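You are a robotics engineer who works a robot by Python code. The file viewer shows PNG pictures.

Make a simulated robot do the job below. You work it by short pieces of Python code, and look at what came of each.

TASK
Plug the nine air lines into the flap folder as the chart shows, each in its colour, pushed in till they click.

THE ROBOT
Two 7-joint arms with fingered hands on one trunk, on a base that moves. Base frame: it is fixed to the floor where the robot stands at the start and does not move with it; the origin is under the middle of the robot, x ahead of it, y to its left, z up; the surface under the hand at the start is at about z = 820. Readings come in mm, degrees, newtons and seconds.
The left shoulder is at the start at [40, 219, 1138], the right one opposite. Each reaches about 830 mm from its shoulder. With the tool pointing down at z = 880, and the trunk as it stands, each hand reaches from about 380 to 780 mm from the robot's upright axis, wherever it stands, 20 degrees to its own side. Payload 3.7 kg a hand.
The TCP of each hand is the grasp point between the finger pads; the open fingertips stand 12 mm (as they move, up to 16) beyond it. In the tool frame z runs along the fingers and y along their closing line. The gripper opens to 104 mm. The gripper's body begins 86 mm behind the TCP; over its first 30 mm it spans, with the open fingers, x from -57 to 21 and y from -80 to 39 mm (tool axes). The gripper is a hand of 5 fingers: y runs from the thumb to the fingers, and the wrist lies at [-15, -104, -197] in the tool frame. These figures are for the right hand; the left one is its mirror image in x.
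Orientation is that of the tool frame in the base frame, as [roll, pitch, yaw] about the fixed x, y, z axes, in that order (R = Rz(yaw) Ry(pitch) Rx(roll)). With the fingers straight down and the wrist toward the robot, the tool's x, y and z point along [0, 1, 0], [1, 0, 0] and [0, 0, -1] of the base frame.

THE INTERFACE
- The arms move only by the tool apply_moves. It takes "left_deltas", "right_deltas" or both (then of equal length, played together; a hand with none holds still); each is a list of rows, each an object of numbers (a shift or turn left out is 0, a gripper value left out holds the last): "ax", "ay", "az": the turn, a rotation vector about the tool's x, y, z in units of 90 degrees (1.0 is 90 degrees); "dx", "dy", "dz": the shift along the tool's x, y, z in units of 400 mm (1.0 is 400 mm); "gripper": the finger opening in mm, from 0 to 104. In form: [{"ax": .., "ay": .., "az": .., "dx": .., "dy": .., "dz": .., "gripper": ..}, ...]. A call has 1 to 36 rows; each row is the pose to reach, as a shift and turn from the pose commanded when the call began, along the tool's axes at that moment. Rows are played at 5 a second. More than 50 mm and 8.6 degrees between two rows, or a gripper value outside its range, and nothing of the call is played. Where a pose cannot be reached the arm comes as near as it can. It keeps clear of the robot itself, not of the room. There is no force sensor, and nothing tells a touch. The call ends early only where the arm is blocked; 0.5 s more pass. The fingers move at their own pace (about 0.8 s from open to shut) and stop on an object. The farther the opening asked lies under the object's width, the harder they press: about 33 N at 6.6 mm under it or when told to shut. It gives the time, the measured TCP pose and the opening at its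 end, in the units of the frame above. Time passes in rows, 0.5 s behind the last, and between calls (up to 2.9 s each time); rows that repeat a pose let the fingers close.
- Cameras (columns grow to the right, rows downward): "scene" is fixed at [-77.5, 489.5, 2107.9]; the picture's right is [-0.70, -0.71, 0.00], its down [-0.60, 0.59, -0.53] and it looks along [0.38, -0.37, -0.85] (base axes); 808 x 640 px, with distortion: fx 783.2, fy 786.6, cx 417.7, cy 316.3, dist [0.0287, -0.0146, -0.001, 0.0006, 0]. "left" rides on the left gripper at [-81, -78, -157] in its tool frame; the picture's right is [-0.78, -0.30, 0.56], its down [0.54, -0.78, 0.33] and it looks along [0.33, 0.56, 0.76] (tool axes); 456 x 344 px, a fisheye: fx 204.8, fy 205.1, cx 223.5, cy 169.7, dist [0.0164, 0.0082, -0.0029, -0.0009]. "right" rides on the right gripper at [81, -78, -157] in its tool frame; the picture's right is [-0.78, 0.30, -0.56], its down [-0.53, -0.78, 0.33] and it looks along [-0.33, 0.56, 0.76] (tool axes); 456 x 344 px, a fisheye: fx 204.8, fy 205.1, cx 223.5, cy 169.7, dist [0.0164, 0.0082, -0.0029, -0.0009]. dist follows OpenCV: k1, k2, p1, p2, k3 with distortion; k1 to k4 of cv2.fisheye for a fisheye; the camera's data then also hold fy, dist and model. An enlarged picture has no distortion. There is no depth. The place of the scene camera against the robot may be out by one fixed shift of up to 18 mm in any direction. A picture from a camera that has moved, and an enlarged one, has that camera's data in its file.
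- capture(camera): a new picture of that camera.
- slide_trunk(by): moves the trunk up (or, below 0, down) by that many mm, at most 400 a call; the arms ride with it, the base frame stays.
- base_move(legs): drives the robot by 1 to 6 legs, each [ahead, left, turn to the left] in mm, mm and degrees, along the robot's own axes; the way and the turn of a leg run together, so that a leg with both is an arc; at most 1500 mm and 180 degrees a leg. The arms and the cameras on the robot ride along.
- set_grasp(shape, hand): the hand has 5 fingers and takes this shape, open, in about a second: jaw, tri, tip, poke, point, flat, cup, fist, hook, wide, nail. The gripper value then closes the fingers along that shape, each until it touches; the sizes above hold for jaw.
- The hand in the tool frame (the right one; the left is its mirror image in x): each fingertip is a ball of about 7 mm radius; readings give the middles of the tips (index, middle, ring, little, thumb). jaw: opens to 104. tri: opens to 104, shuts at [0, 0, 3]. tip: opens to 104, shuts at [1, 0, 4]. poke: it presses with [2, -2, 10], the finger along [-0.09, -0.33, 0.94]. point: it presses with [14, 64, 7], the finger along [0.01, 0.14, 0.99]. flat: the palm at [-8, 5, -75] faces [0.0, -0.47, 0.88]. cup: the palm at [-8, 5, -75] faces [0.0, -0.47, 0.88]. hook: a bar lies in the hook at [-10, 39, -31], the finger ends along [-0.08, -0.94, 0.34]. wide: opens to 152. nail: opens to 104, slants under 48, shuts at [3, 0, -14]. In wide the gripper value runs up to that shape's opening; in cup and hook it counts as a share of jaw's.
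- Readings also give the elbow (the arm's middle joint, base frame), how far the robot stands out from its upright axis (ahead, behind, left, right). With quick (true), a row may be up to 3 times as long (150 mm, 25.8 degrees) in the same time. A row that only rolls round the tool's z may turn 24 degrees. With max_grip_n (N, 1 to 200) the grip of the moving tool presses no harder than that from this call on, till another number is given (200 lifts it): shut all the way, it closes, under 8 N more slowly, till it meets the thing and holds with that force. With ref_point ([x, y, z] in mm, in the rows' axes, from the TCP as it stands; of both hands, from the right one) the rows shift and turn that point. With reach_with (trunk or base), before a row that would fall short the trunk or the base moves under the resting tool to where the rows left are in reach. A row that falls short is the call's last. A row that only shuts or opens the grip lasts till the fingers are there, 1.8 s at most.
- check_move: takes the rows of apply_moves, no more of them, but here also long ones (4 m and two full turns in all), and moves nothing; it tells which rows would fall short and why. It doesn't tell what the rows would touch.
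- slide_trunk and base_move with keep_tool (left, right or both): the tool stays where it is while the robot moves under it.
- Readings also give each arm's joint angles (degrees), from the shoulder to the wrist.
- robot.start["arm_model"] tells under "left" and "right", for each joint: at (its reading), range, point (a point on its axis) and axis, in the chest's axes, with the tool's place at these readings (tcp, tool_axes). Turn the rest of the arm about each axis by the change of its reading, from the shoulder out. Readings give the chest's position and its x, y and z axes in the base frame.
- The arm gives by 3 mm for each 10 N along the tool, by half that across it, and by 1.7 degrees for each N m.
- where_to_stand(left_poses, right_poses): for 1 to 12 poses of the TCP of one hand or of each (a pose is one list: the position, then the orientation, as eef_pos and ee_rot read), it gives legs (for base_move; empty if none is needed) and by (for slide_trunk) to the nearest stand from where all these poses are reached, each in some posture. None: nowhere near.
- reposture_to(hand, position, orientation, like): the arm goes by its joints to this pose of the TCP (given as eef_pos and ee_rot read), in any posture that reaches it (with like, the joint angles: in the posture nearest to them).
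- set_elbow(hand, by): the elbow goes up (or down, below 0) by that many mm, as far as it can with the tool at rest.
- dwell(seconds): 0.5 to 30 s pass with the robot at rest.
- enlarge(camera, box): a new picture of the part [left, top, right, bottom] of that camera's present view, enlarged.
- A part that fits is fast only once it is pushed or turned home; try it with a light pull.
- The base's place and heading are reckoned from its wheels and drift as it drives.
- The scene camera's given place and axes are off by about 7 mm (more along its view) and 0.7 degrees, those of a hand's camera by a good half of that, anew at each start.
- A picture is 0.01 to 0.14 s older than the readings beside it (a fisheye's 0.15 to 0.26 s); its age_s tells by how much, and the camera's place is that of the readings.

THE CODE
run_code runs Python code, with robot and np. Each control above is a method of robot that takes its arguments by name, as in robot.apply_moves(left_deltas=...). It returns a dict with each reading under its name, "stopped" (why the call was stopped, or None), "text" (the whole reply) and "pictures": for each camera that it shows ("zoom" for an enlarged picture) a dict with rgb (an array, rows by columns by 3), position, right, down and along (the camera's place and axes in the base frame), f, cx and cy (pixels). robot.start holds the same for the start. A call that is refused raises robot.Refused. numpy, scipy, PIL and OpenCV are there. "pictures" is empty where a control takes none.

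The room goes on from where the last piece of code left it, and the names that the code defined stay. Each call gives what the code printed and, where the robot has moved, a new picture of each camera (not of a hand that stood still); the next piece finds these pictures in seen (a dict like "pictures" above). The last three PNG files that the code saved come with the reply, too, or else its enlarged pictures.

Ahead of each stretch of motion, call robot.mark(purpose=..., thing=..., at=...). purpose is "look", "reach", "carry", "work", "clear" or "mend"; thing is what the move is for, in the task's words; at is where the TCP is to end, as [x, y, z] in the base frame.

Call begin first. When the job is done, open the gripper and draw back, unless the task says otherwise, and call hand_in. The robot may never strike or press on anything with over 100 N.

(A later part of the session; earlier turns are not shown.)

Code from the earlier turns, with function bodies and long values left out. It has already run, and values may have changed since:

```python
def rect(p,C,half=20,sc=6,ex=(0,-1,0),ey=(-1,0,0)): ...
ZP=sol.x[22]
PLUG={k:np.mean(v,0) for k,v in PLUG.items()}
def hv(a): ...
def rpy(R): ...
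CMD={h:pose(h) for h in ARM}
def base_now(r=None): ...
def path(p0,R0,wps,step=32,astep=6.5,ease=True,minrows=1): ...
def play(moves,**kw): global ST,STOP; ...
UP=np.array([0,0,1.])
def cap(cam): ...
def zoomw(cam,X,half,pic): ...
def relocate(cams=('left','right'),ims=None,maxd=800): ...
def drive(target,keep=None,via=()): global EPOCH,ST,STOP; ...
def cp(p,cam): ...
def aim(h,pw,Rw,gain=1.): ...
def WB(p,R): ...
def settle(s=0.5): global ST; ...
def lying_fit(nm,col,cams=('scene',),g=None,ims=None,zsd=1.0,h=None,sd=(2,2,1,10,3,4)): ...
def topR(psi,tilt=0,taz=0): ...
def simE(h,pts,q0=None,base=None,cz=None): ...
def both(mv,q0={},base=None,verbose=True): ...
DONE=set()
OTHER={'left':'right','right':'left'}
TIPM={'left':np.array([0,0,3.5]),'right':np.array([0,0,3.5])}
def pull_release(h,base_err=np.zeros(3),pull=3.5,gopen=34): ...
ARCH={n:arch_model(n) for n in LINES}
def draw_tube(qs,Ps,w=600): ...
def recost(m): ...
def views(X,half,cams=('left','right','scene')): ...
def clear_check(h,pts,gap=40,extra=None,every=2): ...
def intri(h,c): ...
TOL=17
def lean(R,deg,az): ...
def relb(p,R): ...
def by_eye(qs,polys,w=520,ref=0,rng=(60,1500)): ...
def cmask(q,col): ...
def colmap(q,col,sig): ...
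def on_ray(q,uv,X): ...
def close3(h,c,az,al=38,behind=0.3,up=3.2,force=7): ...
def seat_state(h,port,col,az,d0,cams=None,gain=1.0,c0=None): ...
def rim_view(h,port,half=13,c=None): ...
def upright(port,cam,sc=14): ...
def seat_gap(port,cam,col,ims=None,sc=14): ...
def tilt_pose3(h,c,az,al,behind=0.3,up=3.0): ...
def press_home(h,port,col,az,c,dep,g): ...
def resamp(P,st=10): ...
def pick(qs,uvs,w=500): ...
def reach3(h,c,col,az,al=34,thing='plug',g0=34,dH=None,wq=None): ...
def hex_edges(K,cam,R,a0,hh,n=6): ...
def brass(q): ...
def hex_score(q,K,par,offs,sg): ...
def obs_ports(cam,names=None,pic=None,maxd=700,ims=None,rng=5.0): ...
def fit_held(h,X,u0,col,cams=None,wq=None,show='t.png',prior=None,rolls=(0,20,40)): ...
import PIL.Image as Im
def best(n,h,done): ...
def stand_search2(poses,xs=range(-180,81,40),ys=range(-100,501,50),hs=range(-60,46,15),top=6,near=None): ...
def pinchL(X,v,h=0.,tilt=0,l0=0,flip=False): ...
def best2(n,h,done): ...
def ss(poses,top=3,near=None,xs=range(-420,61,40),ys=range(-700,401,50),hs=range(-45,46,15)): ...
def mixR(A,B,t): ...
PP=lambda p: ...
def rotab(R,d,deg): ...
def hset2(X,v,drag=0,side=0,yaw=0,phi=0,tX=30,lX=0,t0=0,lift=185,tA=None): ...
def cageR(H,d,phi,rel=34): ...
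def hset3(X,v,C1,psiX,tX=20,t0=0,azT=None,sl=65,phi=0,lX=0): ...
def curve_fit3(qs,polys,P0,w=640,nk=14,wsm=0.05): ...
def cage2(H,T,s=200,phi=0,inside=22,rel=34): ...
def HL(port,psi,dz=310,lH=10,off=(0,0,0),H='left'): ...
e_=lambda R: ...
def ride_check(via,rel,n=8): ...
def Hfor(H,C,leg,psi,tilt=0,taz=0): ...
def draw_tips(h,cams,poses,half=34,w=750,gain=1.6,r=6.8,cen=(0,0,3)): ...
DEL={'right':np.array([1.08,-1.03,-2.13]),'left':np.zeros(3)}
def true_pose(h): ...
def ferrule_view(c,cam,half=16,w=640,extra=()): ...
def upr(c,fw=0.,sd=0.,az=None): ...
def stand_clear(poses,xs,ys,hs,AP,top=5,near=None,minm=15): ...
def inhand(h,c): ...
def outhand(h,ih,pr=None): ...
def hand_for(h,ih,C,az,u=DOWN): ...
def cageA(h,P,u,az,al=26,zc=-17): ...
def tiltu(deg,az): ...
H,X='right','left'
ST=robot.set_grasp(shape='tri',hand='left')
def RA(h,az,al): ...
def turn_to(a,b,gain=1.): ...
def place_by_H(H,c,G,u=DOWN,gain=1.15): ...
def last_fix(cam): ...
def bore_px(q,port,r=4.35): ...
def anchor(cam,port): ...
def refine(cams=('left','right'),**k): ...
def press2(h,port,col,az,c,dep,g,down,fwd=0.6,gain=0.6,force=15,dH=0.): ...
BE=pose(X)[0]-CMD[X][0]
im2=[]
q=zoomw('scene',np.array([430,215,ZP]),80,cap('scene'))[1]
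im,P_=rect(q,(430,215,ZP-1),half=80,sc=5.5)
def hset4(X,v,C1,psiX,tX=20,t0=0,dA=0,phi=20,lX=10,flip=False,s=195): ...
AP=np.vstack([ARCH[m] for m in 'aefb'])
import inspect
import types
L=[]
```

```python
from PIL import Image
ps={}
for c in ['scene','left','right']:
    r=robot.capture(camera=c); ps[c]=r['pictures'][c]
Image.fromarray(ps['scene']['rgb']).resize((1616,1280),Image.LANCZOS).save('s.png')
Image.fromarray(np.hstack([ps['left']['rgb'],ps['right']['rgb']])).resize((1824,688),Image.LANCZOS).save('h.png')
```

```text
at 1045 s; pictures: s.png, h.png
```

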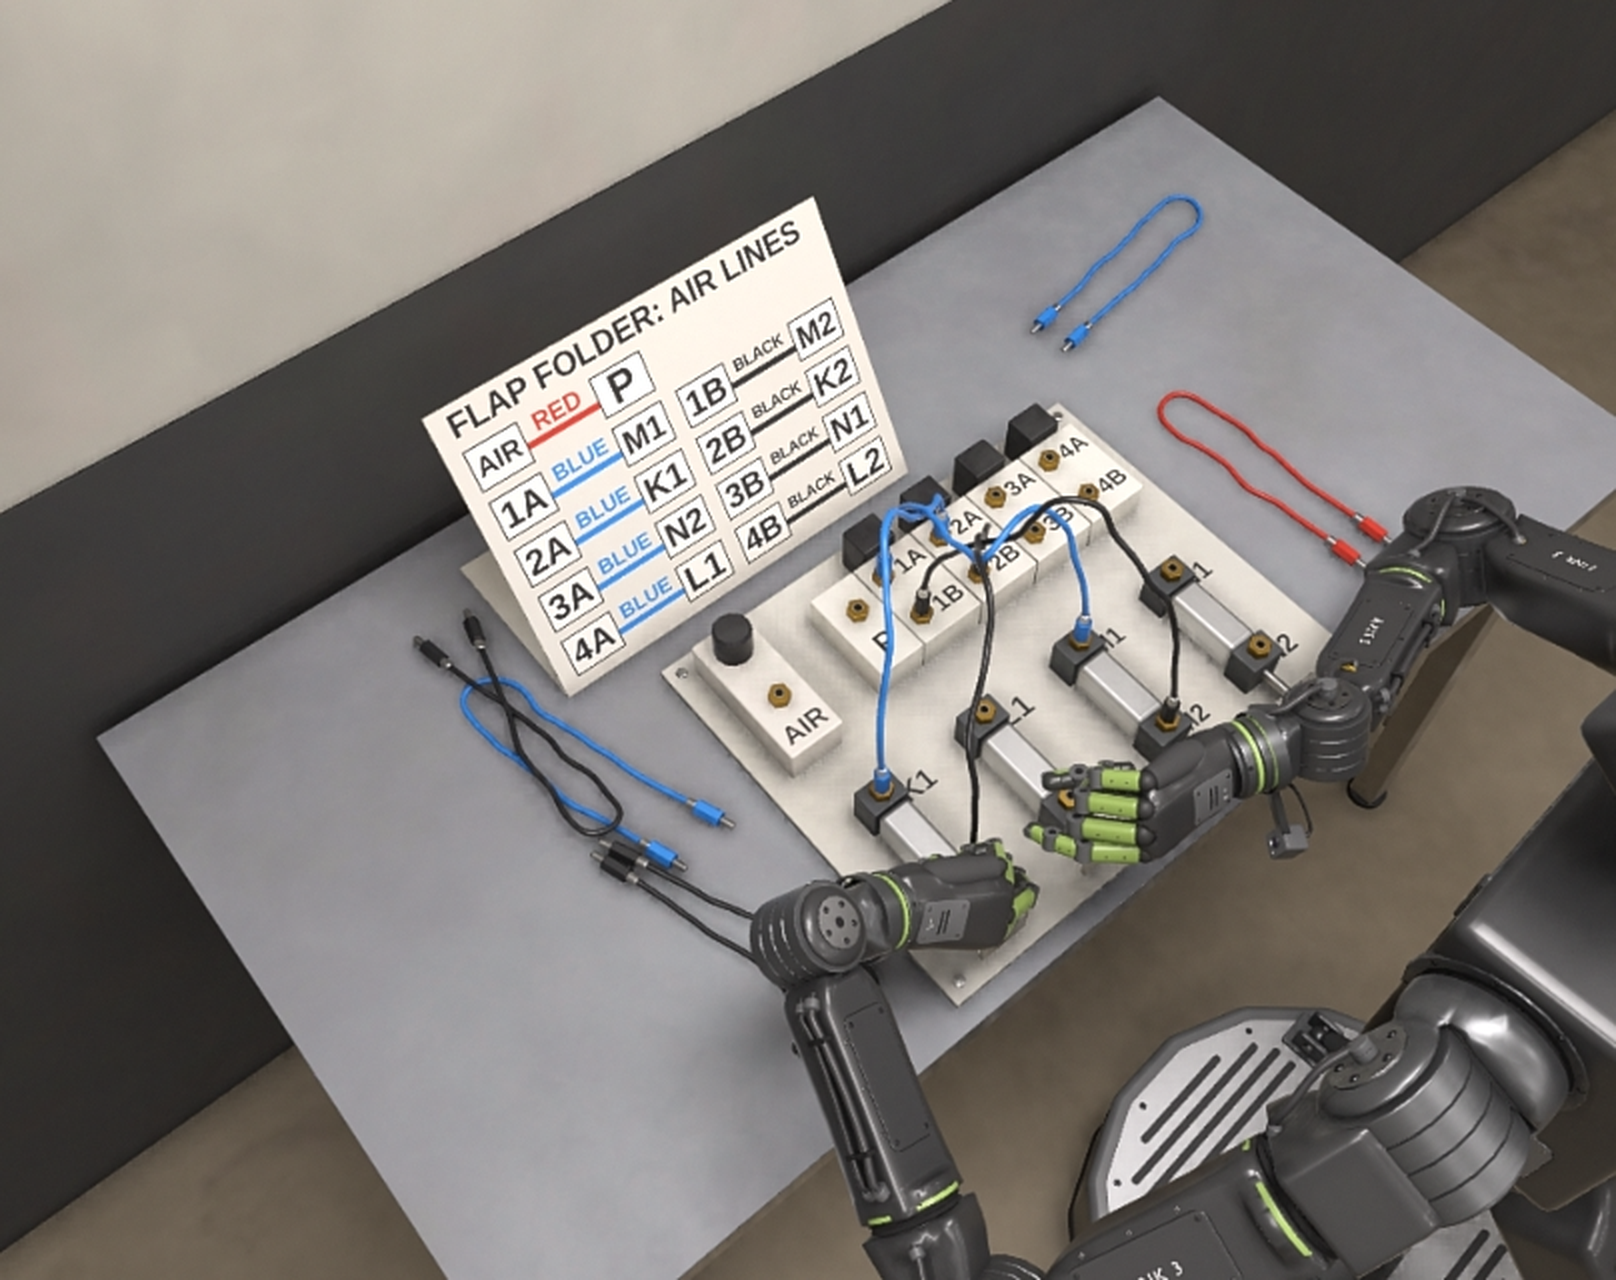

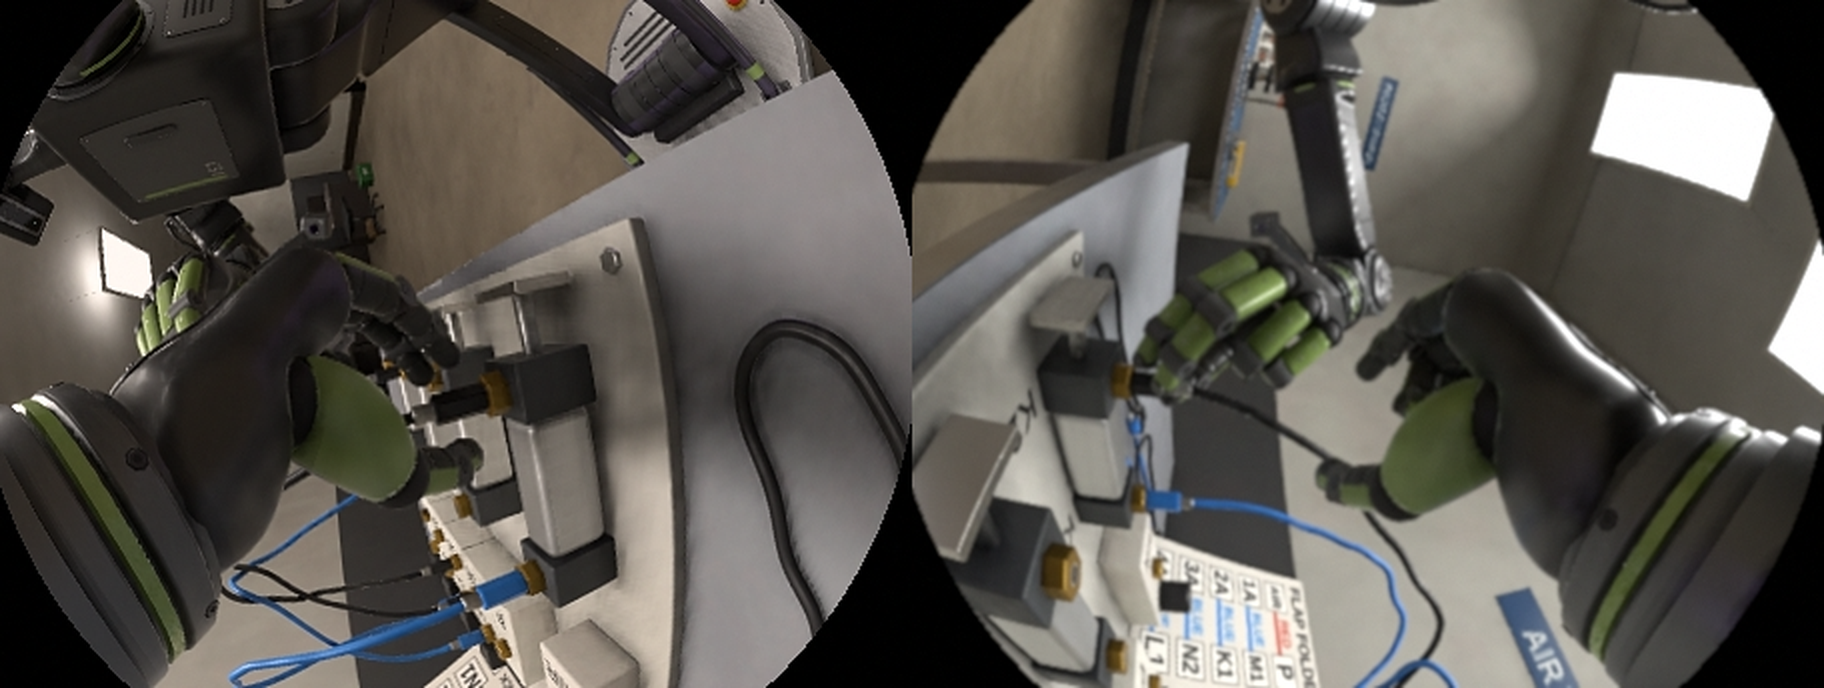

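```python
for k in ST:
    if k not in('text','pictures'): print(k,ST[k])
print(PLUG)
print({k:np.round(v[::max(1,len(v)//8)]).tolist() for k,v in ARCH.items()})
print(WB(), base_now())
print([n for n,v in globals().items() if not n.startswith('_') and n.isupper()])
```

```text
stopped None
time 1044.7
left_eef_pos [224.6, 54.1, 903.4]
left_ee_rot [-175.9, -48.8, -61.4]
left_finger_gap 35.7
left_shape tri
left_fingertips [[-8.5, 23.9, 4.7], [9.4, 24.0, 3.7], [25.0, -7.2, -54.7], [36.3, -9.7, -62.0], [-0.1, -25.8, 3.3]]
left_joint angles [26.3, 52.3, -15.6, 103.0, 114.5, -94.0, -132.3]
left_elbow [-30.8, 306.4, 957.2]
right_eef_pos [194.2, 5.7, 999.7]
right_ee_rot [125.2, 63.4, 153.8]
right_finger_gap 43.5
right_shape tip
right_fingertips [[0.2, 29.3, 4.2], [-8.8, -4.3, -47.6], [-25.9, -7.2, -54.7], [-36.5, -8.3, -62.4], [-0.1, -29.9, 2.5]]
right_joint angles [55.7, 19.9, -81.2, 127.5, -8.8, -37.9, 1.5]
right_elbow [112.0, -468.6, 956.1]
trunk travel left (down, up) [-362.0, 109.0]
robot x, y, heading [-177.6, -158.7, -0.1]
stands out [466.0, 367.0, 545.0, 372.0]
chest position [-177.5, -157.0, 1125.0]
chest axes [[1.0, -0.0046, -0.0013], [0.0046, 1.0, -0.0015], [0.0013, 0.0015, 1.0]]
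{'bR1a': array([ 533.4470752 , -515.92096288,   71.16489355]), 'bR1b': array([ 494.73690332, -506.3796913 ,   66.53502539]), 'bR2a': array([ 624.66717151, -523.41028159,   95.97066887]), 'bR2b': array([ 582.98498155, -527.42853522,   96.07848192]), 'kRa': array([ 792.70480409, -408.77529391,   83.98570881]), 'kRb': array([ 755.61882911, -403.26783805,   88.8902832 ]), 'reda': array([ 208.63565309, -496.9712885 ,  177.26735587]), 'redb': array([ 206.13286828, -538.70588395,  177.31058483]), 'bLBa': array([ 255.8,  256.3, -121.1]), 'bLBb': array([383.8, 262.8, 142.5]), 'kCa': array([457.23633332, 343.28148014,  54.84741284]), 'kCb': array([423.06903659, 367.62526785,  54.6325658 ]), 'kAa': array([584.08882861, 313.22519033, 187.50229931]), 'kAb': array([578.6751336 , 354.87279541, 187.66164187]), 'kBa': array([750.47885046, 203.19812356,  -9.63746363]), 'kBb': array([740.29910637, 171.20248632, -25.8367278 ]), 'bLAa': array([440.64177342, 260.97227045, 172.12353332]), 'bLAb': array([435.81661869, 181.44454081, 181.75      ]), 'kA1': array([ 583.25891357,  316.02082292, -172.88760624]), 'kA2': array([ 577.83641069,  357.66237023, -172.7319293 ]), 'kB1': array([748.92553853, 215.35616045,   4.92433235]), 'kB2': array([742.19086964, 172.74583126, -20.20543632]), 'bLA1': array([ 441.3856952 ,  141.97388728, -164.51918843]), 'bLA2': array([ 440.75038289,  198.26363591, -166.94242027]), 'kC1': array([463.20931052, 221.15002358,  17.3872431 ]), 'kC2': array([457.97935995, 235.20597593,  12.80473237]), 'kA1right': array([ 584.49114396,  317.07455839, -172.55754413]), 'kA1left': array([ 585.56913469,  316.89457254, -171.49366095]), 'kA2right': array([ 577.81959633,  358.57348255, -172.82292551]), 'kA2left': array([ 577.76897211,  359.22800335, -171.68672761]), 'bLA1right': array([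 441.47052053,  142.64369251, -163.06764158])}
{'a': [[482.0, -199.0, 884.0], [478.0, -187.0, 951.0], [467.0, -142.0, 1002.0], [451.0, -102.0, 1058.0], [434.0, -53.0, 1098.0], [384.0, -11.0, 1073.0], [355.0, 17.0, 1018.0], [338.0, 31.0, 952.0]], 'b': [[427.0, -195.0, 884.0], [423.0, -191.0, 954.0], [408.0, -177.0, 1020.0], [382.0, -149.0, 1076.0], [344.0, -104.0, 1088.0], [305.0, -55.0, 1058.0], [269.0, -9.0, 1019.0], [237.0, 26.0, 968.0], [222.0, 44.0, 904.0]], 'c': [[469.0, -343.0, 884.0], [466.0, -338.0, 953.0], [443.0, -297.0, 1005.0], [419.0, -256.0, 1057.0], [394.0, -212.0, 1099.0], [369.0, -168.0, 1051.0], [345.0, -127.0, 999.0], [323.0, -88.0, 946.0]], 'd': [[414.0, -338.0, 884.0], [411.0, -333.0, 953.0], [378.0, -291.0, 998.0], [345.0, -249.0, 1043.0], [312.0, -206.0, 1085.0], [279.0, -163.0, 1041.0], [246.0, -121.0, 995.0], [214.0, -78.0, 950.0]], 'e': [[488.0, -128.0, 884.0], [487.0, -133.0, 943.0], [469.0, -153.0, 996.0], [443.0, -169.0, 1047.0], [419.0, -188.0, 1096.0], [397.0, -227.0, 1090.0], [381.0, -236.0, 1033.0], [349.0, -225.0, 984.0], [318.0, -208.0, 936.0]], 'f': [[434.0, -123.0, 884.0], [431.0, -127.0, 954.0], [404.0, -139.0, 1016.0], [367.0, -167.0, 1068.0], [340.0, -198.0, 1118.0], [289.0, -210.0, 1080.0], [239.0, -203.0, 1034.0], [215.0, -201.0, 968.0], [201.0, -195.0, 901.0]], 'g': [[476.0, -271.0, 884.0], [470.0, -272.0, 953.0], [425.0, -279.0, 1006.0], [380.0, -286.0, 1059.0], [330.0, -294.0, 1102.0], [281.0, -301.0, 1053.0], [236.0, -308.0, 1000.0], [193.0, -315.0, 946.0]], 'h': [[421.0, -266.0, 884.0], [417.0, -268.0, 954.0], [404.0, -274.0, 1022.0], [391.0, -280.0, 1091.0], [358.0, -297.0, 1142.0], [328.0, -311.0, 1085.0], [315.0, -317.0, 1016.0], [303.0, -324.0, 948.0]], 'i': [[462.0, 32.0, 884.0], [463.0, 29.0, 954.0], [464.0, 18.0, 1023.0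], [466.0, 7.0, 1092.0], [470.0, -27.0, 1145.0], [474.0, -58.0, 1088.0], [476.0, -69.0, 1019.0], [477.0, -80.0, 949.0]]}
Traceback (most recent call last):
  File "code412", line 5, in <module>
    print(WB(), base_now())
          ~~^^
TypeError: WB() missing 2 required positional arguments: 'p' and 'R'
at 1045 s; pictures: none, as the robot has not moved
```

```python
import dis, io, contextlib
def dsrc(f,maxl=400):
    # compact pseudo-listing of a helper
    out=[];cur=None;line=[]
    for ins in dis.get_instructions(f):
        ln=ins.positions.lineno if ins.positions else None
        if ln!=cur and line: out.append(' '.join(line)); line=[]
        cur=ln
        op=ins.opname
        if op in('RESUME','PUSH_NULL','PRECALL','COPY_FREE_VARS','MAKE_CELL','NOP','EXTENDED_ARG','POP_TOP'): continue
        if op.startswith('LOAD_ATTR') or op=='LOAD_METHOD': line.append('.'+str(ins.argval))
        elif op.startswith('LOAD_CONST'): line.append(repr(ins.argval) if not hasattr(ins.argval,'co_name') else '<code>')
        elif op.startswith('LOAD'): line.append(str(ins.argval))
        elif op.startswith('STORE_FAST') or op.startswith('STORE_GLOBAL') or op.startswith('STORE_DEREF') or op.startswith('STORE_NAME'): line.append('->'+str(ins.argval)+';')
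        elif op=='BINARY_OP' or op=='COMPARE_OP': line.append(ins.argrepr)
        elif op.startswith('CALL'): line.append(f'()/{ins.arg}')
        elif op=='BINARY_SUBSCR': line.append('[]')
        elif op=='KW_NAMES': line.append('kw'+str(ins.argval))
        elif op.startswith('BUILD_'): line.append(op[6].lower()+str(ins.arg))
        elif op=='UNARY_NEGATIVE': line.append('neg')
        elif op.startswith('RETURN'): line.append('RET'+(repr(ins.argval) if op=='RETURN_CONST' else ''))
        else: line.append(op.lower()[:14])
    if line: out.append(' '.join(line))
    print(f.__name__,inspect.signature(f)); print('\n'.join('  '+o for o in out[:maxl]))
for f in [play,drive,hset4,pinchL,cage2,clear_check,both,relb,aim,true_pose,WB]: dsrc(f)
```

```text
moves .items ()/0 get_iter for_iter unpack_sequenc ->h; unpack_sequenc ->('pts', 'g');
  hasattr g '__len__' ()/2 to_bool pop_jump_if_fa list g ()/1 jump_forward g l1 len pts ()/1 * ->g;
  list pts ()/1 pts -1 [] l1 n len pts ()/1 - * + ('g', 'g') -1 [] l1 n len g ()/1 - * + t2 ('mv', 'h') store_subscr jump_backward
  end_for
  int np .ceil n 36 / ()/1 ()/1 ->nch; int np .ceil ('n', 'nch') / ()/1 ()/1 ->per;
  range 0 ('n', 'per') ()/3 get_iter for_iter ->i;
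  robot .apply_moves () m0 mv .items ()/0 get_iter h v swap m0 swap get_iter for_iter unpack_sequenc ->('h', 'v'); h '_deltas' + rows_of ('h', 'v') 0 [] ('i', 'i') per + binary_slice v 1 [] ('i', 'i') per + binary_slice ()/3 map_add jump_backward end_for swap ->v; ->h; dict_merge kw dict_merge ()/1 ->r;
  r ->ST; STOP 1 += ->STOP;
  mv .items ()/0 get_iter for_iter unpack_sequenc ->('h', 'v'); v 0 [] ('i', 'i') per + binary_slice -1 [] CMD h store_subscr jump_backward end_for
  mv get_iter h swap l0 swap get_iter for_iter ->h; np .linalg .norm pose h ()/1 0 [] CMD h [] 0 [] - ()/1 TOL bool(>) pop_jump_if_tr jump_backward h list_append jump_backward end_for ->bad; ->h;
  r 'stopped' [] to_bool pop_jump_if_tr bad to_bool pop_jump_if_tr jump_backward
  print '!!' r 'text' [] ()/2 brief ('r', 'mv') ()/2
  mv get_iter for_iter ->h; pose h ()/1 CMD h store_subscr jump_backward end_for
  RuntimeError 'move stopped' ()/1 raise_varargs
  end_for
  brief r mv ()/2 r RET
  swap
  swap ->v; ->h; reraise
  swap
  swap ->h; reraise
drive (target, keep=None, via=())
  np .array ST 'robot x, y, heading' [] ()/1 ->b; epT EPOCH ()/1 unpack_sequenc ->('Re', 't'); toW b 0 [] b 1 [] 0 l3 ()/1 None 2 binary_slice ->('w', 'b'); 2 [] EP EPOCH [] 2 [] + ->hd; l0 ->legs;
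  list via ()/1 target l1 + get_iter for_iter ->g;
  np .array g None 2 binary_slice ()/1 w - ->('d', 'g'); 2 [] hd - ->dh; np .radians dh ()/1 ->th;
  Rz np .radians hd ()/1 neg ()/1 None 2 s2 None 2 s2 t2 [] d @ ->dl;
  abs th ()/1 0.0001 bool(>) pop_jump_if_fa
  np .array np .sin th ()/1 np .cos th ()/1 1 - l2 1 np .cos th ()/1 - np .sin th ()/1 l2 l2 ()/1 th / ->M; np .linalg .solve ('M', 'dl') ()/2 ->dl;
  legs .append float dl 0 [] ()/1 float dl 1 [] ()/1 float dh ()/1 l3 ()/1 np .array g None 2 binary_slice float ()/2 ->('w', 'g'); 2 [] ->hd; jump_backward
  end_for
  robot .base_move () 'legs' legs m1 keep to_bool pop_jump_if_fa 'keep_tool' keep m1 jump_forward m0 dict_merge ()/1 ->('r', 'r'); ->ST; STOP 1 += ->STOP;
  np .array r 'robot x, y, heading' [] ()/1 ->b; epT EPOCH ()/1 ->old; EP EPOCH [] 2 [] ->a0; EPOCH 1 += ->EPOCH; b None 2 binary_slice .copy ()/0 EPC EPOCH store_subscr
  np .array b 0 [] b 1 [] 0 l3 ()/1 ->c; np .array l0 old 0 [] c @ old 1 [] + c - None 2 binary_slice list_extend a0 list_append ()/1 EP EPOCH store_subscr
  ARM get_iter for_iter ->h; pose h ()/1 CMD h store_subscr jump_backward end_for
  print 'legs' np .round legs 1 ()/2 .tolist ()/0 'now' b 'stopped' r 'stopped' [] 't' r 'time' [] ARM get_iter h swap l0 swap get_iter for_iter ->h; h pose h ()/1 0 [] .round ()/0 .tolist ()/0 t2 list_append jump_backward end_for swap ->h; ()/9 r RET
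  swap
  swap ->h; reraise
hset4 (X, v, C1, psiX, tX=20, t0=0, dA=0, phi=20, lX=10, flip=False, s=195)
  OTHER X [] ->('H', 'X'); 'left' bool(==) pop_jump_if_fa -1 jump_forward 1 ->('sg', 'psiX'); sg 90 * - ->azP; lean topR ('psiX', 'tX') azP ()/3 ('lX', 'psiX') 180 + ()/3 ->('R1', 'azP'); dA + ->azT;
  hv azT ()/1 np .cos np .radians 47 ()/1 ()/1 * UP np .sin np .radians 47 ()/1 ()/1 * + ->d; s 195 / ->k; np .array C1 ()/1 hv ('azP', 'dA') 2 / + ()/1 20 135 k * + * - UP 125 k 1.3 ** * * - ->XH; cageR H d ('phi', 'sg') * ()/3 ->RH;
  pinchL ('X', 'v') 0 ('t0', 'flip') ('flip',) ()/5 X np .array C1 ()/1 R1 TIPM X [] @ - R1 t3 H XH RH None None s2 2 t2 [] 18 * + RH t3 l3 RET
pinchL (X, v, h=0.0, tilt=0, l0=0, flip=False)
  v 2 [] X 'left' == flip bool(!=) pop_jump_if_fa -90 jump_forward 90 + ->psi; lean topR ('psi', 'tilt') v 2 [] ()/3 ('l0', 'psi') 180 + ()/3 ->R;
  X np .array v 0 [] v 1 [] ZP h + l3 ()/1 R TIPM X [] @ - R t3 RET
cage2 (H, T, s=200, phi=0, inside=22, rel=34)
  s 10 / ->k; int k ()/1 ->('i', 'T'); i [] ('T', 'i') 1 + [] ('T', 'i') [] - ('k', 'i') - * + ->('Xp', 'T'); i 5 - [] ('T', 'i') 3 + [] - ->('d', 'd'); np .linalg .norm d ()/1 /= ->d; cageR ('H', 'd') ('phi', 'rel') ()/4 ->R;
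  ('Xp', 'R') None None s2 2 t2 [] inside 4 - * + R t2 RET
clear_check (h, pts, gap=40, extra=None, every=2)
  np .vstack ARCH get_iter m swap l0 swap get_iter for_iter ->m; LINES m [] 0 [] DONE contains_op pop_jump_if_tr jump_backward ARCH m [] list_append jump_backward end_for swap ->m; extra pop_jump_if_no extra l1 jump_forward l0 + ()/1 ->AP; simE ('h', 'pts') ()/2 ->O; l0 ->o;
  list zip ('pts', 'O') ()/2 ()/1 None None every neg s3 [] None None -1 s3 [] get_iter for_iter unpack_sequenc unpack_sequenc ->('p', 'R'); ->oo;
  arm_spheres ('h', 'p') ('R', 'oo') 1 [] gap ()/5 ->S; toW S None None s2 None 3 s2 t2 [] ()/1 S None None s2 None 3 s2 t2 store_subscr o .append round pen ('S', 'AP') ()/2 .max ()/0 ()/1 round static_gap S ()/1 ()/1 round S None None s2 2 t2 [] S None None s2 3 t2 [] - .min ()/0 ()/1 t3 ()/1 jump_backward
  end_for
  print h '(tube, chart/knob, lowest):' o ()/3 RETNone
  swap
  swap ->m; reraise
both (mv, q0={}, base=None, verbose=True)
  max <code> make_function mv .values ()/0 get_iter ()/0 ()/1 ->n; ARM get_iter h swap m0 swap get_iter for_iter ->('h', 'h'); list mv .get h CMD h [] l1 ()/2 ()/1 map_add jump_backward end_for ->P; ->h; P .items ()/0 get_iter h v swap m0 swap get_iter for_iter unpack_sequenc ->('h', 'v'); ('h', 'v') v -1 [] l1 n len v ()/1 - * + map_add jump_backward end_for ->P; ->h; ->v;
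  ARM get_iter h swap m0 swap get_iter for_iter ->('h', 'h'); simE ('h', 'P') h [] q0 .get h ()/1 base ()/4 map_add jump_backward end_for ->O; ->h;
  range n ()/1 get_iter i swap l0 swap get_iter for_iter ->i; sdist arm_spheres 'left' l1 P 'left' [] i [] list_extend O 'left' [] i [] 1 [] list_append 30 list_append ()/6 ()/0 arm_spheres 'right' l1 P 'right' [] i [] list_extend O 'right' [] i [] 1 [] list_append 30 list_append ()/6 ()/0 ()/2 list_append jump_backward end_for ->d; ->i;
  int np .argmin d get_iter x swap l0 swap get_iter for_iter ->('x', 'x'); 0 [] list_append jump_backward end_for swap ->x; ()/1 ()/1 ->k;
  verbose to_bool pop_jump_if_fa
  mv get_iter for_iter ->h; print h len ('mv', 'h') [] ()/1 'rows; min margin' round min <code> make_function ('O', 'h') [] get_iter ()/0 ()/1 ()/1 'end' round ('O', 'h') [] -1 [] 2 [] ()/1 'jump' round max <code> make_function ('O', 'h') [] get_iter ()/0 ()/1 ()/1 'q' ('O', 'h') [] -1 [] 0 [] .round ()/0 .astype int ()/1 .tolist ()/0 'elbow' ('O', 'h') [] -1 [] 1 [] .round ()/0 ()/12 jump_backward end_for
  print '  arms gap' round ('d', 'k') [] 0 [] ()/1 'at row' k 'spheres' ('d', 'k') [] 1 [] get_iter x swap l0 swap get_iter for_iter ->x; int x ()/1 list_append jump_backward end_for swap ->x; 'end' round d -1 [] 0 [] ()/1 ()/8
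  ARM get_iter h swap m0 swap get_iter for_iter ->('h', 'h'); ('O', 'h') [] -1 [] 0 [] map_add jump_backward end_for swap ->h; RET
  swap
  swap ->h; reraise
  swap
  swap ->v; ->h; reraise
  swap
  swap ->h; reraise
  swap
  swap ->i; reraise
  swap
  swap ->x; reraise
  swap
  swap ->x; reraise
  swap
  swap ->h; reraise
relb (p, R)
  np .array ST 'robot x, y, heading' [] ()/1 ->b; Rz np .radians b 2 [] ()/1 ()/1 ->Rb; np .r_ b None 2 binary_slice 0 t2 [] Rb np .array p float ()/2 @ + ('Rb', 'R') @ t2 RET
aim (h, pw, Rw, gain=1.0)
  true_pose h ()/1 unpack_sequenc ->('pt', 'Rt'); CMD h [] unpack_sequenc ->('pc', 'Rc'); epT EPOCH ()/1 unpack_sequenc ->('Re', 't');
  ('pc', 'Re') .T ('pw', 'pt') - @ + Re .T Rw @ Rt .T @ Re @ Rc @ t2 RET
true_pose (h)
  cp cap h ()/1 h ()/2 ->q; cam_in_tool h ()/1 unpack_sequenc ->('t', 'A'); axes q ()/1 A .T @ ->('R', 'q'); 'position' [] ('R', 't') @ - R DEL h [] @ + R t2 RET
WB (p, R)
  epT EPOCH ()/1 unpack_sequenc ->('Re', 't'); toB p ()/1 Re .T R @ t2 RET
at 1045 s; pictures: none, as the robot has not moved
```

```python
X='right';H='left'
PS=hset4('right',PLUG['kC2'],(450,190,1065),10,t0=-10,dA=20,phi=10)
for h,p,R in PS: print(h,p.round(),np.round(rpy(R)))
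print(TIPM, DEL, TOL)
pl,Rl=CMD['left']; pr,Rr=CMD['right']
TL=relb([480,230,1150],lean(topR(-8),20,188)); TR=relb([540,-200,1185],lean(topR(8),20,172))
wl=[(pl-45*Rl[:,2]+hv(122)*10,Rl),(np.array([175,150,1020.]),mixR(Rl,TL[1],0.3)),(np.array([230,130,1130.]),mixR(Rl,TL[1],0.75)),(relb([500,230,1185],np.eye(3))[0],TL[1])]
wr=[(pr-35*Rr[:,2]+UP*10,Rr),(np.array([140,-90,1090.]),mixR(Rr,TR[1],0.25)),(np.array([170,-230,1190.]),mixR(Rr,TR[1],0.7)),(relb([480,-200,1200],np.eye(3))[0],TR[1])]
ptl=path(pl,Rl,wl,step=36,astep=7); ptr=path(pr,Rr,wr,step=36,astep=7)
both({'left':ptl,'right':ptr})
clear_check('left',ptl,34); clear_check('right',ptr,44)
```

```text
right [457. 235. 833.] [-180.   10. -167.]
right [ 450.  189. 1068.] [169. -20. 104.]
left [401. 334. 923.] [173.  13. 126.]
{'left': array([ 0.3, -0.3,  4. ]), 'right': array([0. , 0. , 3.5])} {'right': array([ 1.08, -1.03, -2.13]), 'left': array([0., 0., 0.])} 17
left 23 rows; min margin 13 end 18 jump 40 q [-22, 129, 48, 114, 85, -55, 53] elbow [ -46.  300. 1318.]
right 18 rows; min margin -14 end 25 jump 17 q [111, 53, -67, 116, 70, -90, 50] elbow [  50. -618. 1206.]
  arms gap 40 at row 0 spheres [17, 0] end 220
left (tube, chart/knob, lowest): [(-19, 279, 903), (-59, 313, 940), (-90, 339, 964), (-112, 361, 943), (-124, 373, 946), (-135, 375, 946), (-144, 371, 978), (-151, 365, 1014), (-159, 360, 1055), (-158, 350, 1131), (-141, 334, 1154), (-134, 328, 1166)]
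right (tube, chart/knob, lowest): [(-93, 368, 887), (-131, 411, 888), (-119, 421, 920), (-124, 413, 956), (-141, 440, 1034), (-148, 505, 1111), (-139, 488, 1113), (-152, 439, 1132), (-170, 415, 1146)]
at 1045 s; pictures: none, as the robot has not moved
```

```python
def prof(h,pts,q0=None,base=None):
    O=simE(h,pts,q0,base)
    for (p,R),o in list(zip(pts,O))[::2]: print(h,p.round(),o[0].round().astype(int),o[1].round(),round(o[2]),round(o[3]) if len(o)>3 else '')
prof('left',ptl); prof('right',ptr)
print(robot.start['arm_model']['right'])
```

```text
left [216.  68. 913.] [  26   57  -17  104  119  -92 -133] [-40. 327. 975.] 23 5
left [193. 107. 950.] [  17   70   -9  107  131  -87 -133] [ -84.  361. 1025.] 28 7
left [182. 132. 980.] [  -3   71   16  111  134  -84 -122] [-123.  365. 1024.] 30 13
left [ 176.  148. 1007.] [ -12   66   33  114  132  -82 -107] [-144.  357. 1003.] 30 8
left [ 176.  150. 1033.] [-19  65  43 119 130 -75 -92] [-161.  357. 1006.] 25 8
left [ 183.  147. 1059.] [-19  65  48 124 124 -69 -73] [-162.  358. 1006.] 20 10
left [ 195.  143. 1083.] [-26  70  56 128 117 -59 -54] [-167.  368. 1038.] 16 10
left [ 211.  137. 1107.] [-31  77  62 131 106 -53 -30] [-156.  377. 1074.] 13 13
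left [ 230.  130. 1130.] [-29  86  63 131  94 -54  -3] [-131.  381. 1115.] 13 13
left [ 258.  114. 1152.] [  4 106  25 129  88 -46  24] [-124.  365. 1224.] 15 14
left [ 299.   87. 1174.] [-10 125  35 121  86 -46  46] [ -87.  316. 1312.] 22 10
left [ 323.   70. 1185.] [-22 129  48 114  85 -55  53] [ -46.  300. 1318.] 18 4
right [ 177.   -2. 1007.] [ 55  21 -81 132  -8 -41   0] [ 111. -471.  954.] 12 5
right [ 149.  -42. 1047.] [ 52  20 -75 145  -4 -61   1] [ 107. -463.  944.] -1 12
right [ 140.  -86. 1087.] [ 56  14 -66 154   2 -85   7] [ 126. -434.  960.] -10 12
right [ 143. -129. 1125.] [  63    6  -53  156   13 -108   14] [ 151. -394.  995.] -13 11
right [ 152. -171. 1162.] [  71   -1  -36  153   23 -127   16] [ 166. -356. 1036.] -14 9
right [ 165. -215. 1186.] [  89   18  -36  148   50 -123   46] [ 167. -463. 1139.] -9 13
right [ 194. -268. 1195.] [  98   38  -43  141   64 -110   56] [ 116. -559. 1179.] 3 9
right [ 245. -315. 1199.] [ 101   48  -50  130   67 -101   52] [  80. -599. 1181.] 14 6
right [ 292. -352. 1200.] [110  53 -66 119  70 -91  50] [  50. -618. 1205.] 24 8
{'at': [41.69, 73.62, 1.61, 118.2, 78.31, -103.21, 27.24], 'range': [[-66.0, 170.0], [-23.0, 147.0], [-147.0, 147.0], [2.0, 144.0], [-164.0, 164.0], [-115.0, 115.0], [-172.0, 172.0]], 'point': [[38.3, -148.4, 0.9], [38.3, -216.9, 1.1], [56.2, -308.2, -18.8], [112.4, -521.5, -51.3], [174.4, -496.5, 17.4], [284.3, -407.4, 157.4], [317.5, -407.5, 113.5]], 'axis': [[0.0, -1.0, 0.002], [-0.7457, -0.0013, -0.6663], [0.1879, -0.9598, -0.2084], [-0.66, -0.2805, 0.697], [0.5523, 0.4478, 0.7032], [0.3651, -0.8882, 0.2789], [0.6034, -0.0023, -0.7974]], 'slides': [False, False, False, False, False, False, False], 'tcp': [389.2, -392.9, -39.7], 'tool_axes': [[-0.0002, 1.0, -0.0031], [1.0, 0.0002, 0.002], [0.002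, -0.0031, -1.0]]}
at 1045 s; pictures: none, as the robot has not moved
```

```python
Rp=PS[0][2]
TL=relb([500,330,1170],lean(topR(0),15,180)); TR=relb([540,-115,1200],lean(Rp,10,193))
wl=[(pl-45*Rl[:,2]+hv(122)*10,Rl),(np.array([205,170,1020.]),mixR(Rl,TL[1],0.3)),(np.array([270,190,1100.]),mixR(Rl,TL[1],0.7)),TL]
wr=[(pr-15*Rr[:,2]+UP*45,Rr),(np.array([215,-30,1150.]),mixR(Rr,TR[1],0.25)),(np.array([290,-140,1205.]),mixR(Rr,TR[1],0.7)),TR]
ptl=path(pl,Rl,wl,step=36,astep=7.5); ptr=path(pr,Rr,wr,step=30,astep=6)
both({'left':ptl,'right':ptr})
clear_check('left',ptl,34); clear_check('right',ptr,44)
prof('left',ptl); prof('right',ptr)
```

```text
left 23 rows; min margin 22 end 26 jump 13 q [-12, 121, 33, 108, 93, -53, 42] elbow [ -82.  328. 1292.]
right 18 rows; min margin 9 end 23 jump 15 q [107, 30, -66, 64, 116, -92, -64] elbow [ 131. -516. 1219.]
  arms gap 37 at row 0 spheres [17, 0] end 312
left (tube, chart/knob, lowest): [(-20, 280, 903), (-56, 306, 940), (-87, 324, 967), (-112, 342, 953), (-130, 353, 944), (-146, 347, 947), (-162, 338, 978), (-178, 330, 1012), (-182, 329, 1050), (-185, 330, 1113), (-189, 333, 1139), (-192, 336, 1153)]
right (tube, chart/knob, lowest): [(-67, 347, 919), (-86, 365, 987), (-101, 378, 1055), (-108, 389, 1107), (-103, 402, 1112), (-77, 402, 1122), (-76, 406, 1136), (-75, 384, 1151), (-85, 371, 1159)]
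left [215.  68. 913.] [  26   57  -17  104  119  -92 -133] [-41. 327. 975.] 22 5
left [201. 110. 950.] [  19   67   -9  105  128  -89 -131] [ -75.  354. 1012.] 26 6
left [202. 141. 981.] [   6   72    7  105  134  -84 -123] [-106.  365. 1030.] 30 8
left [ 204.  164. 1008.] [  -3   68   23  107  132  -83 -107] [-123.  361. 1013.] 32 8
left [ 208.  174. 1031.] [ -7  66  33 111 128 -78 -91] [-134.  358. 1004.] 33 8
left [ 221.  181. 1052.] [ -7  66  37 114 121 -71 -74] [-135.  359. 1007.] 30 9
left [ 240.  187. 1070.] [-13  72  41 116 116 -61 -57] [-141.  369. 1038.] 28 9
left [ 261.  190. 1089.] [-15  78  42 117 107 -54 -35] [-134.  377. 1072.] 27 11
left [ 278.  189. 1111.] [ -2  86  30 118  95 -53 -10] [-119.  381. 1110.] 26 13
left [ 296.  185. 1133.] [ -9  99  34 116  90 -51  14] [-110.  375. 1184.] 28 12
left [ 313.  176. 1157.] [-11 114  33 112  90 -52  34] [ -93.  349. 1258.] 32 9
left [ 323.  170. 1170.] [-12 121  33 108  93 -53  42] [ -82.  328. 1292.] 26 3
right [ 187.    3. 1013.] [ 56  20 -80 130  -6 -40  -1] [ 117. -466.  959.] 14 3
right [ 182.   -6. 1067.] [ 67  20 -76 135   9 -49   0] [ 144. -464. 1011.] 9 10
right [ 199.  -18. 1120.] [ 80  21 -69 131  32 -51  -1] [ 162. -471. 1083.] 13 12
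right [ 224.  -40. 1162.] [ 92  24 -65 123  59 -50 -10] [ 158. -489. 1144.] 21 15
right [ 253.  -80. 1189.] [ 97  27 -61 112  83 -56 -25] [ 149. -504. 1170.] 32 10
right [ 281. -126. 1204.] [ 97  27 -54 100  96 -69 -36] [ 149. -503. 1172.] 44 7
right [ 310. -174. 1205.] [100  29 -57  89 105 -76 -46] [ 140. -515. 1189.] 39 5
right [ 337. -223. 1204.] [104  30 -61  77 112 -84 -54] [ 134. -520. 1204.] 31 6
right [ 358. -266. 1201.] [107  30 -65  66 115 -91 -62] [ 131. -517. 1217.] 24 5
at 1045 s; pictures: none, as the robot has not moved
```

```python
robot.mark(purpose='clear',thing='black air line 2B-K2',at=[float(x) for x in TL[0]])
r=play({'left':(ptl,34),'right':(ptr,44)})
Image.fromarray(robot.capture(camera='scene')['pictures']['scene']['rgb']).resize((1616,1280),Image.LANCZOS).save('s.png')
for f in [views,curve_fit3,draw_tube,recost,relocate,by_eye,lying_fit]: dsrc(f)
```

```text
t 1049.6 stopped None
left [ 321.9  171.1 1171.3] err [-1.1  0.7  1.3] [-0.2 -0.2  0.1] gap 35.7 tips [-8.5, 23.9, 4.7] [-0.1, -25.8, 3.3] q [-20, 116, 46, 108, 88, -61, 42] elbow [-72.1, 338.9, 1259.2] cz 1124.6
right [ 363.  -272.8 1201.5] err [0.8 1.8 1.5] [-0.1  0.2  0.2] gap 43.1 tips [0.2, 29.3, 4.2] [-0.1, -29.9, 2.5] q [108, 29, -67, 62, 117, -92, -64] elbow [129.1, -515.8, 1221.9] cz 1124.6
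views (X, half, cams=('left', 'right', 'scene'))
  X half t2 <code> make_function set_function_a cams get_iter ()/0 get_iter q swap l0 swap get_iter for_iter ->('q', 'q'); pop_jump_if_no jump_backward q list_append jump_backward end_for swap ->q; RET
  swap
  swap ->q; reraise
curve_fit3 (qs, polys, P0, w=640, nk=14, wsm=0.05)
  resamp P0 2 ()/2 ->('P0', 'P0'); np .linspace 0 len P0 ()/1 1 - nk ()/3 .astype int ()/1 [] ->K0; np .linspace 0 1 160 ()/3 ->tt; CubicSpline np .linspace 0 1 nk ()/3 np .eye nk ()/1 'natural' ('bc_type',) ()/3 tt ()/1 ->Bm;
  enumerate zip qs polys ()/2 ()/1 get_iter i q p swap l0 swap get_iter for_iter unpack_sequenc ->i; unpack_sequenc ->('q', 'p'); p pop_jump_if_no None jump_forward np .array p float ()/2 ('w', 'i') * 0 l2 - q 'rgb' [] .shape 1 [] * w / list_append jump_backward end_for swap ->p; ->q; ->i; ->U;
  Bm K0 U nk qs wsm t6 <code> make_function set_function_a ->f;
  least_squares f K0 .ravel ()/0 'soft_l1' 2 80 ('loss', 'f_scale', 'max_nfev') ()/5 ->s; sum <code> make_function U get_iter ()/0 ()/1 ->n; print 'rms' np .sqrt np .mean s .fun None n binary_slice 2 ** ()/1 ()/1 .round 2 ()/1 ()/2
  resamp Bm s .x .reshape nk 3 ()/2 @ 10 ()/2 RET
  swap
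  swap ->p; ->q; ->i; reraise
draw_tube (qs, Ps, w=600)
  l0 ->ims;
  qs get_iter for_iter ->q;
  ('w', 'q') 'rgb' [] .shape 1 [] / ->k; cv2 .resize q 'rgb' [] None ('k', 'k') cv2 .INTER_CUBIC ('fx', 'fy', 'interpolation') ()/5 ->im;
  Ps get_iter for_iter ->P_;
  proj ('q', 'P_') ()/2 0.5 + k * get_iter for_iter ->uv; cv2 .circle im tuple uv .astype int ()/1 ()/1 1 (255, 255, 0) -1 ()/5 jump_backward end_for jump_backward
  end_for
  ims .append im ()/1 jump_backward
  end_for
  ims RET
recost (m)
  ARCH m [] ->P_;
  COST .items ()/0 get_iter for_iter unpack_sequenc unpack_sequenc ->('port', 'h'); ->('az', 'c');
  ('m', 'c') contains_op pop_jump_if_tr jump_backward
  pen I_spheres ('h', 'port') az ()/3 P_ ()/2 ->pe; np .where P_ None None s2 2 t2 [] 945 < 40 np .where P_ None None s2 2 t2 [] 990 < 2.5 1 ()/3 ()/3 ->w; np .where P_ None None s2 2 t2 [] 945 < pe 8 + pe ()/3 ->pe; float w np .maximum pe 0 ()/2 2 ** * .max ()/0 400 / ()/1 ('c', 'm') store_subscr jump_backward
  end_for
  HANG get_iter for_iter unpack_sequenc ->('port', 'm2');
  ('m2', 'm') bool(==) pop_jump_if_tr jump_backward max 35 np .linalg .norm P_ None None s2 None 2 s2 t2 [] portpos port BOARD ()/2 None 2 binary_slice - 1 ('axis',) ()/2 .min ()/0 - 0 ()/2 2 ** 250 / HANG ('port', 'm') t2 store_subscr jump_backward
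  end_for RETNone
relocate (cams=('left', 'right'), ims=None, maxd=800)
  range 2 ()/1 get_iter for_iter ->it;
  l0 ->ob;
  cams get_iter for_iter ->c; ob obs_ports c ('maxd', 'it') to_bool pop_jump_if_fa ims jump_forward None ('maxd', 'ims') ()/3 += ->ob; jump_backward end_for
  len ob ()/1 2 bool(<) pop_jump_if_fa print 'few ports' len ob ()/1 ()/2 ob swap RET
  ob t1 <code> make_function set_function_a ->f;
  least_squares f EP EPOCH [] 'soft_l1' ('loss',) ()/3 ->s; np .abs s .x EP EPOCH [] - ()/1 .max ()/0 ->('d', 's'); .x EP EPOCH store_subscr
  print 'drift' s .x .round 2 ()/1 'n' cams get_iter c swap l0 swap get_iter for_iter ->c; c sum c t1 <code> make_function set_function_a ob get_iter ()/0 ()/1 t2 list_append jump_backward end_for swap ->c; 'rms' round 0.4 np .sqrt np .mean s .fun None -3 binary_slice 2 ** ()/1 3 * ()/1 * 2 ()/2 ()/6
  d 3 bool(<) pop_jump_if_tr jump_backward
  ob RET
  end_for
  ob RET
  swap
  swap ->c; reraise
by_eye (qs, polys, w=520, ref=0, rng=(60, 1500))
  l0 ->PL;
  enumerate zip ('qs', 'polys') ()/2 ()/1 get_iter for_iter unpack_sequenc ->i; unpack_sequenc ->('q', 'pl_');
  pl_ pop_jump_if_no PL .append None ()/1 jump_backward
  np .array pl_ float ()/2 ('w', 'i') * 0 l2 - q 'rgb' [] .shape 1 [] * w / ->a; np .r_ 0 np .cumsum np .linalg .norm np .diff a 0 ('axis',) ()/2 1 ('axis',) ()/2 ()/1 t2 [] ->L; np .linspace 0 L -1 [] 200 ()/3 ->t;
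  PL .append a np .c_ np .interp ('t', 'L') a None None s2 0 t2 [] ()/3 np .interp ('t', 'L') a None None s2 1 t2 [] ()/3 t2 [] t2 ()/1 jump_backward
  end_for
  l0 ->out;
  ('PL', 'ref') [] 0 [] get_iter for_iter ->uv;
  ('qs', 'ref') [] 'position' [] np .arange l0 rng list_extend 0.5 list_append ()/6 ()/0 None None s2 None t2 [] ray ('qs', 'ref') [] uv ()/2 * + ->X; 0 ->e;
  enumerate qs ()/1 get_iter for_iter unpack_sequenc ->('i', 'q');
  ('i', 'ref') bool(!=) pop_jump_if_tr jump_backward ('PL', 'i') [] pop_jump_if_no jump_backward e np .linalg .norm proj ('q', 'X') ()/2 None None s2 None t2 [] ('PL', 'i') [] 1 [] None [] - 2 ('axis',) ()/2 .min 1 ()/1 np .linalg .norm ('X', 'q') 'position' [] - 1 ('axis',) ()/2 * q 'f' [] / 2 ** + ->e; jump_backward
  end_for
  np .nanargmin e ()/1 ->k; out .append np .r_ X k [] np .sqrt e k [] ()/1 t2 [] ()/1 jump_backward
  end_for
  np .array out ()/1 RET
lying_fit (nm, col, cams=('scene',), g=None, ims=None, zsd=1.0, h=None, sd=(2, 2, 1, 10, 3, 4))
  g pop_jump_if_no PLUG nm [] jump_forward g ->g; np .array g 0 [] g 1 [] ZP l3 ()/1 ->('X', 'cams'); get_iter c swap l0 swap get_iter for_iter ->c; zoomw ('c', 'X') 36 cap c ()/1 ()/4 1 [] list_append jump_backward end_for ->qs; ->c; qs get_iter q swap l0 swap get_iter for_iter ->('q', 'q'); pop_jump_if_no jump_backward q list_append jump_backward end_for ->qs; ->q;
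  zsd t1 <code> make_function set_function_a ->pri;
  enumerate (0, 0, 15, -15, 30) ()/1 get_iter i ro swap l0 swap get_iter for_iter unpack_sequenc ->('i', 'ro'); cem_plug ('qs', 'X') t1 frame hv g 2 [] ()/1 np .radians ro ()/1 ()/2 + ('h', 'col') ('i', 'sd') pri ('seed', 'sd', 'prior') ()/7 list_append jump_backward end_for ->res; ->i; ->ro;
  res .sort <code> make_function ('key',) ()/1 res 0 [] unpack_sequenc ->c; ->s; ->_;
  np .array c 0 [] 0 [] c 0 [] 1 [] np .degrees np .arctan2 c 1 [] 1 [] c 1 [] 0 [] ()/2 ()/1 l3 ()/1 ->v; np .degrees np .arctan2 c 2 [] 2 [] c 2 [] np .cross UP c 1 [] ()/2 @ ()/2 ()/1 30 + 60 % 30 - ->roll;
  print ('nm', 'cams') v .round 1 ()/1 'z %.1f pitch %.1f roll %.0f score %.2f' c 0 [] 2 [] np .degrees np .arcsin c 1 [] 2 [] ()/1 ()/1 roll s t4 % 'next' res 1 [] 0 [] 0 [] c 0 [] - .round 1 ()/1 ()/6 v PLUG nm store_subscr
  ims pop_jump_if_no ims show_fit ('qs', 'c') h 400 ('w',) ()/4 += ->ims;
  c RET
  swap
  swap ->c; reraise
  swap
  swap ->q; reraise
  swap
  swap ->ro; ->i; reraise
at 1050 s; pictures: scene, right, left, s.png
```

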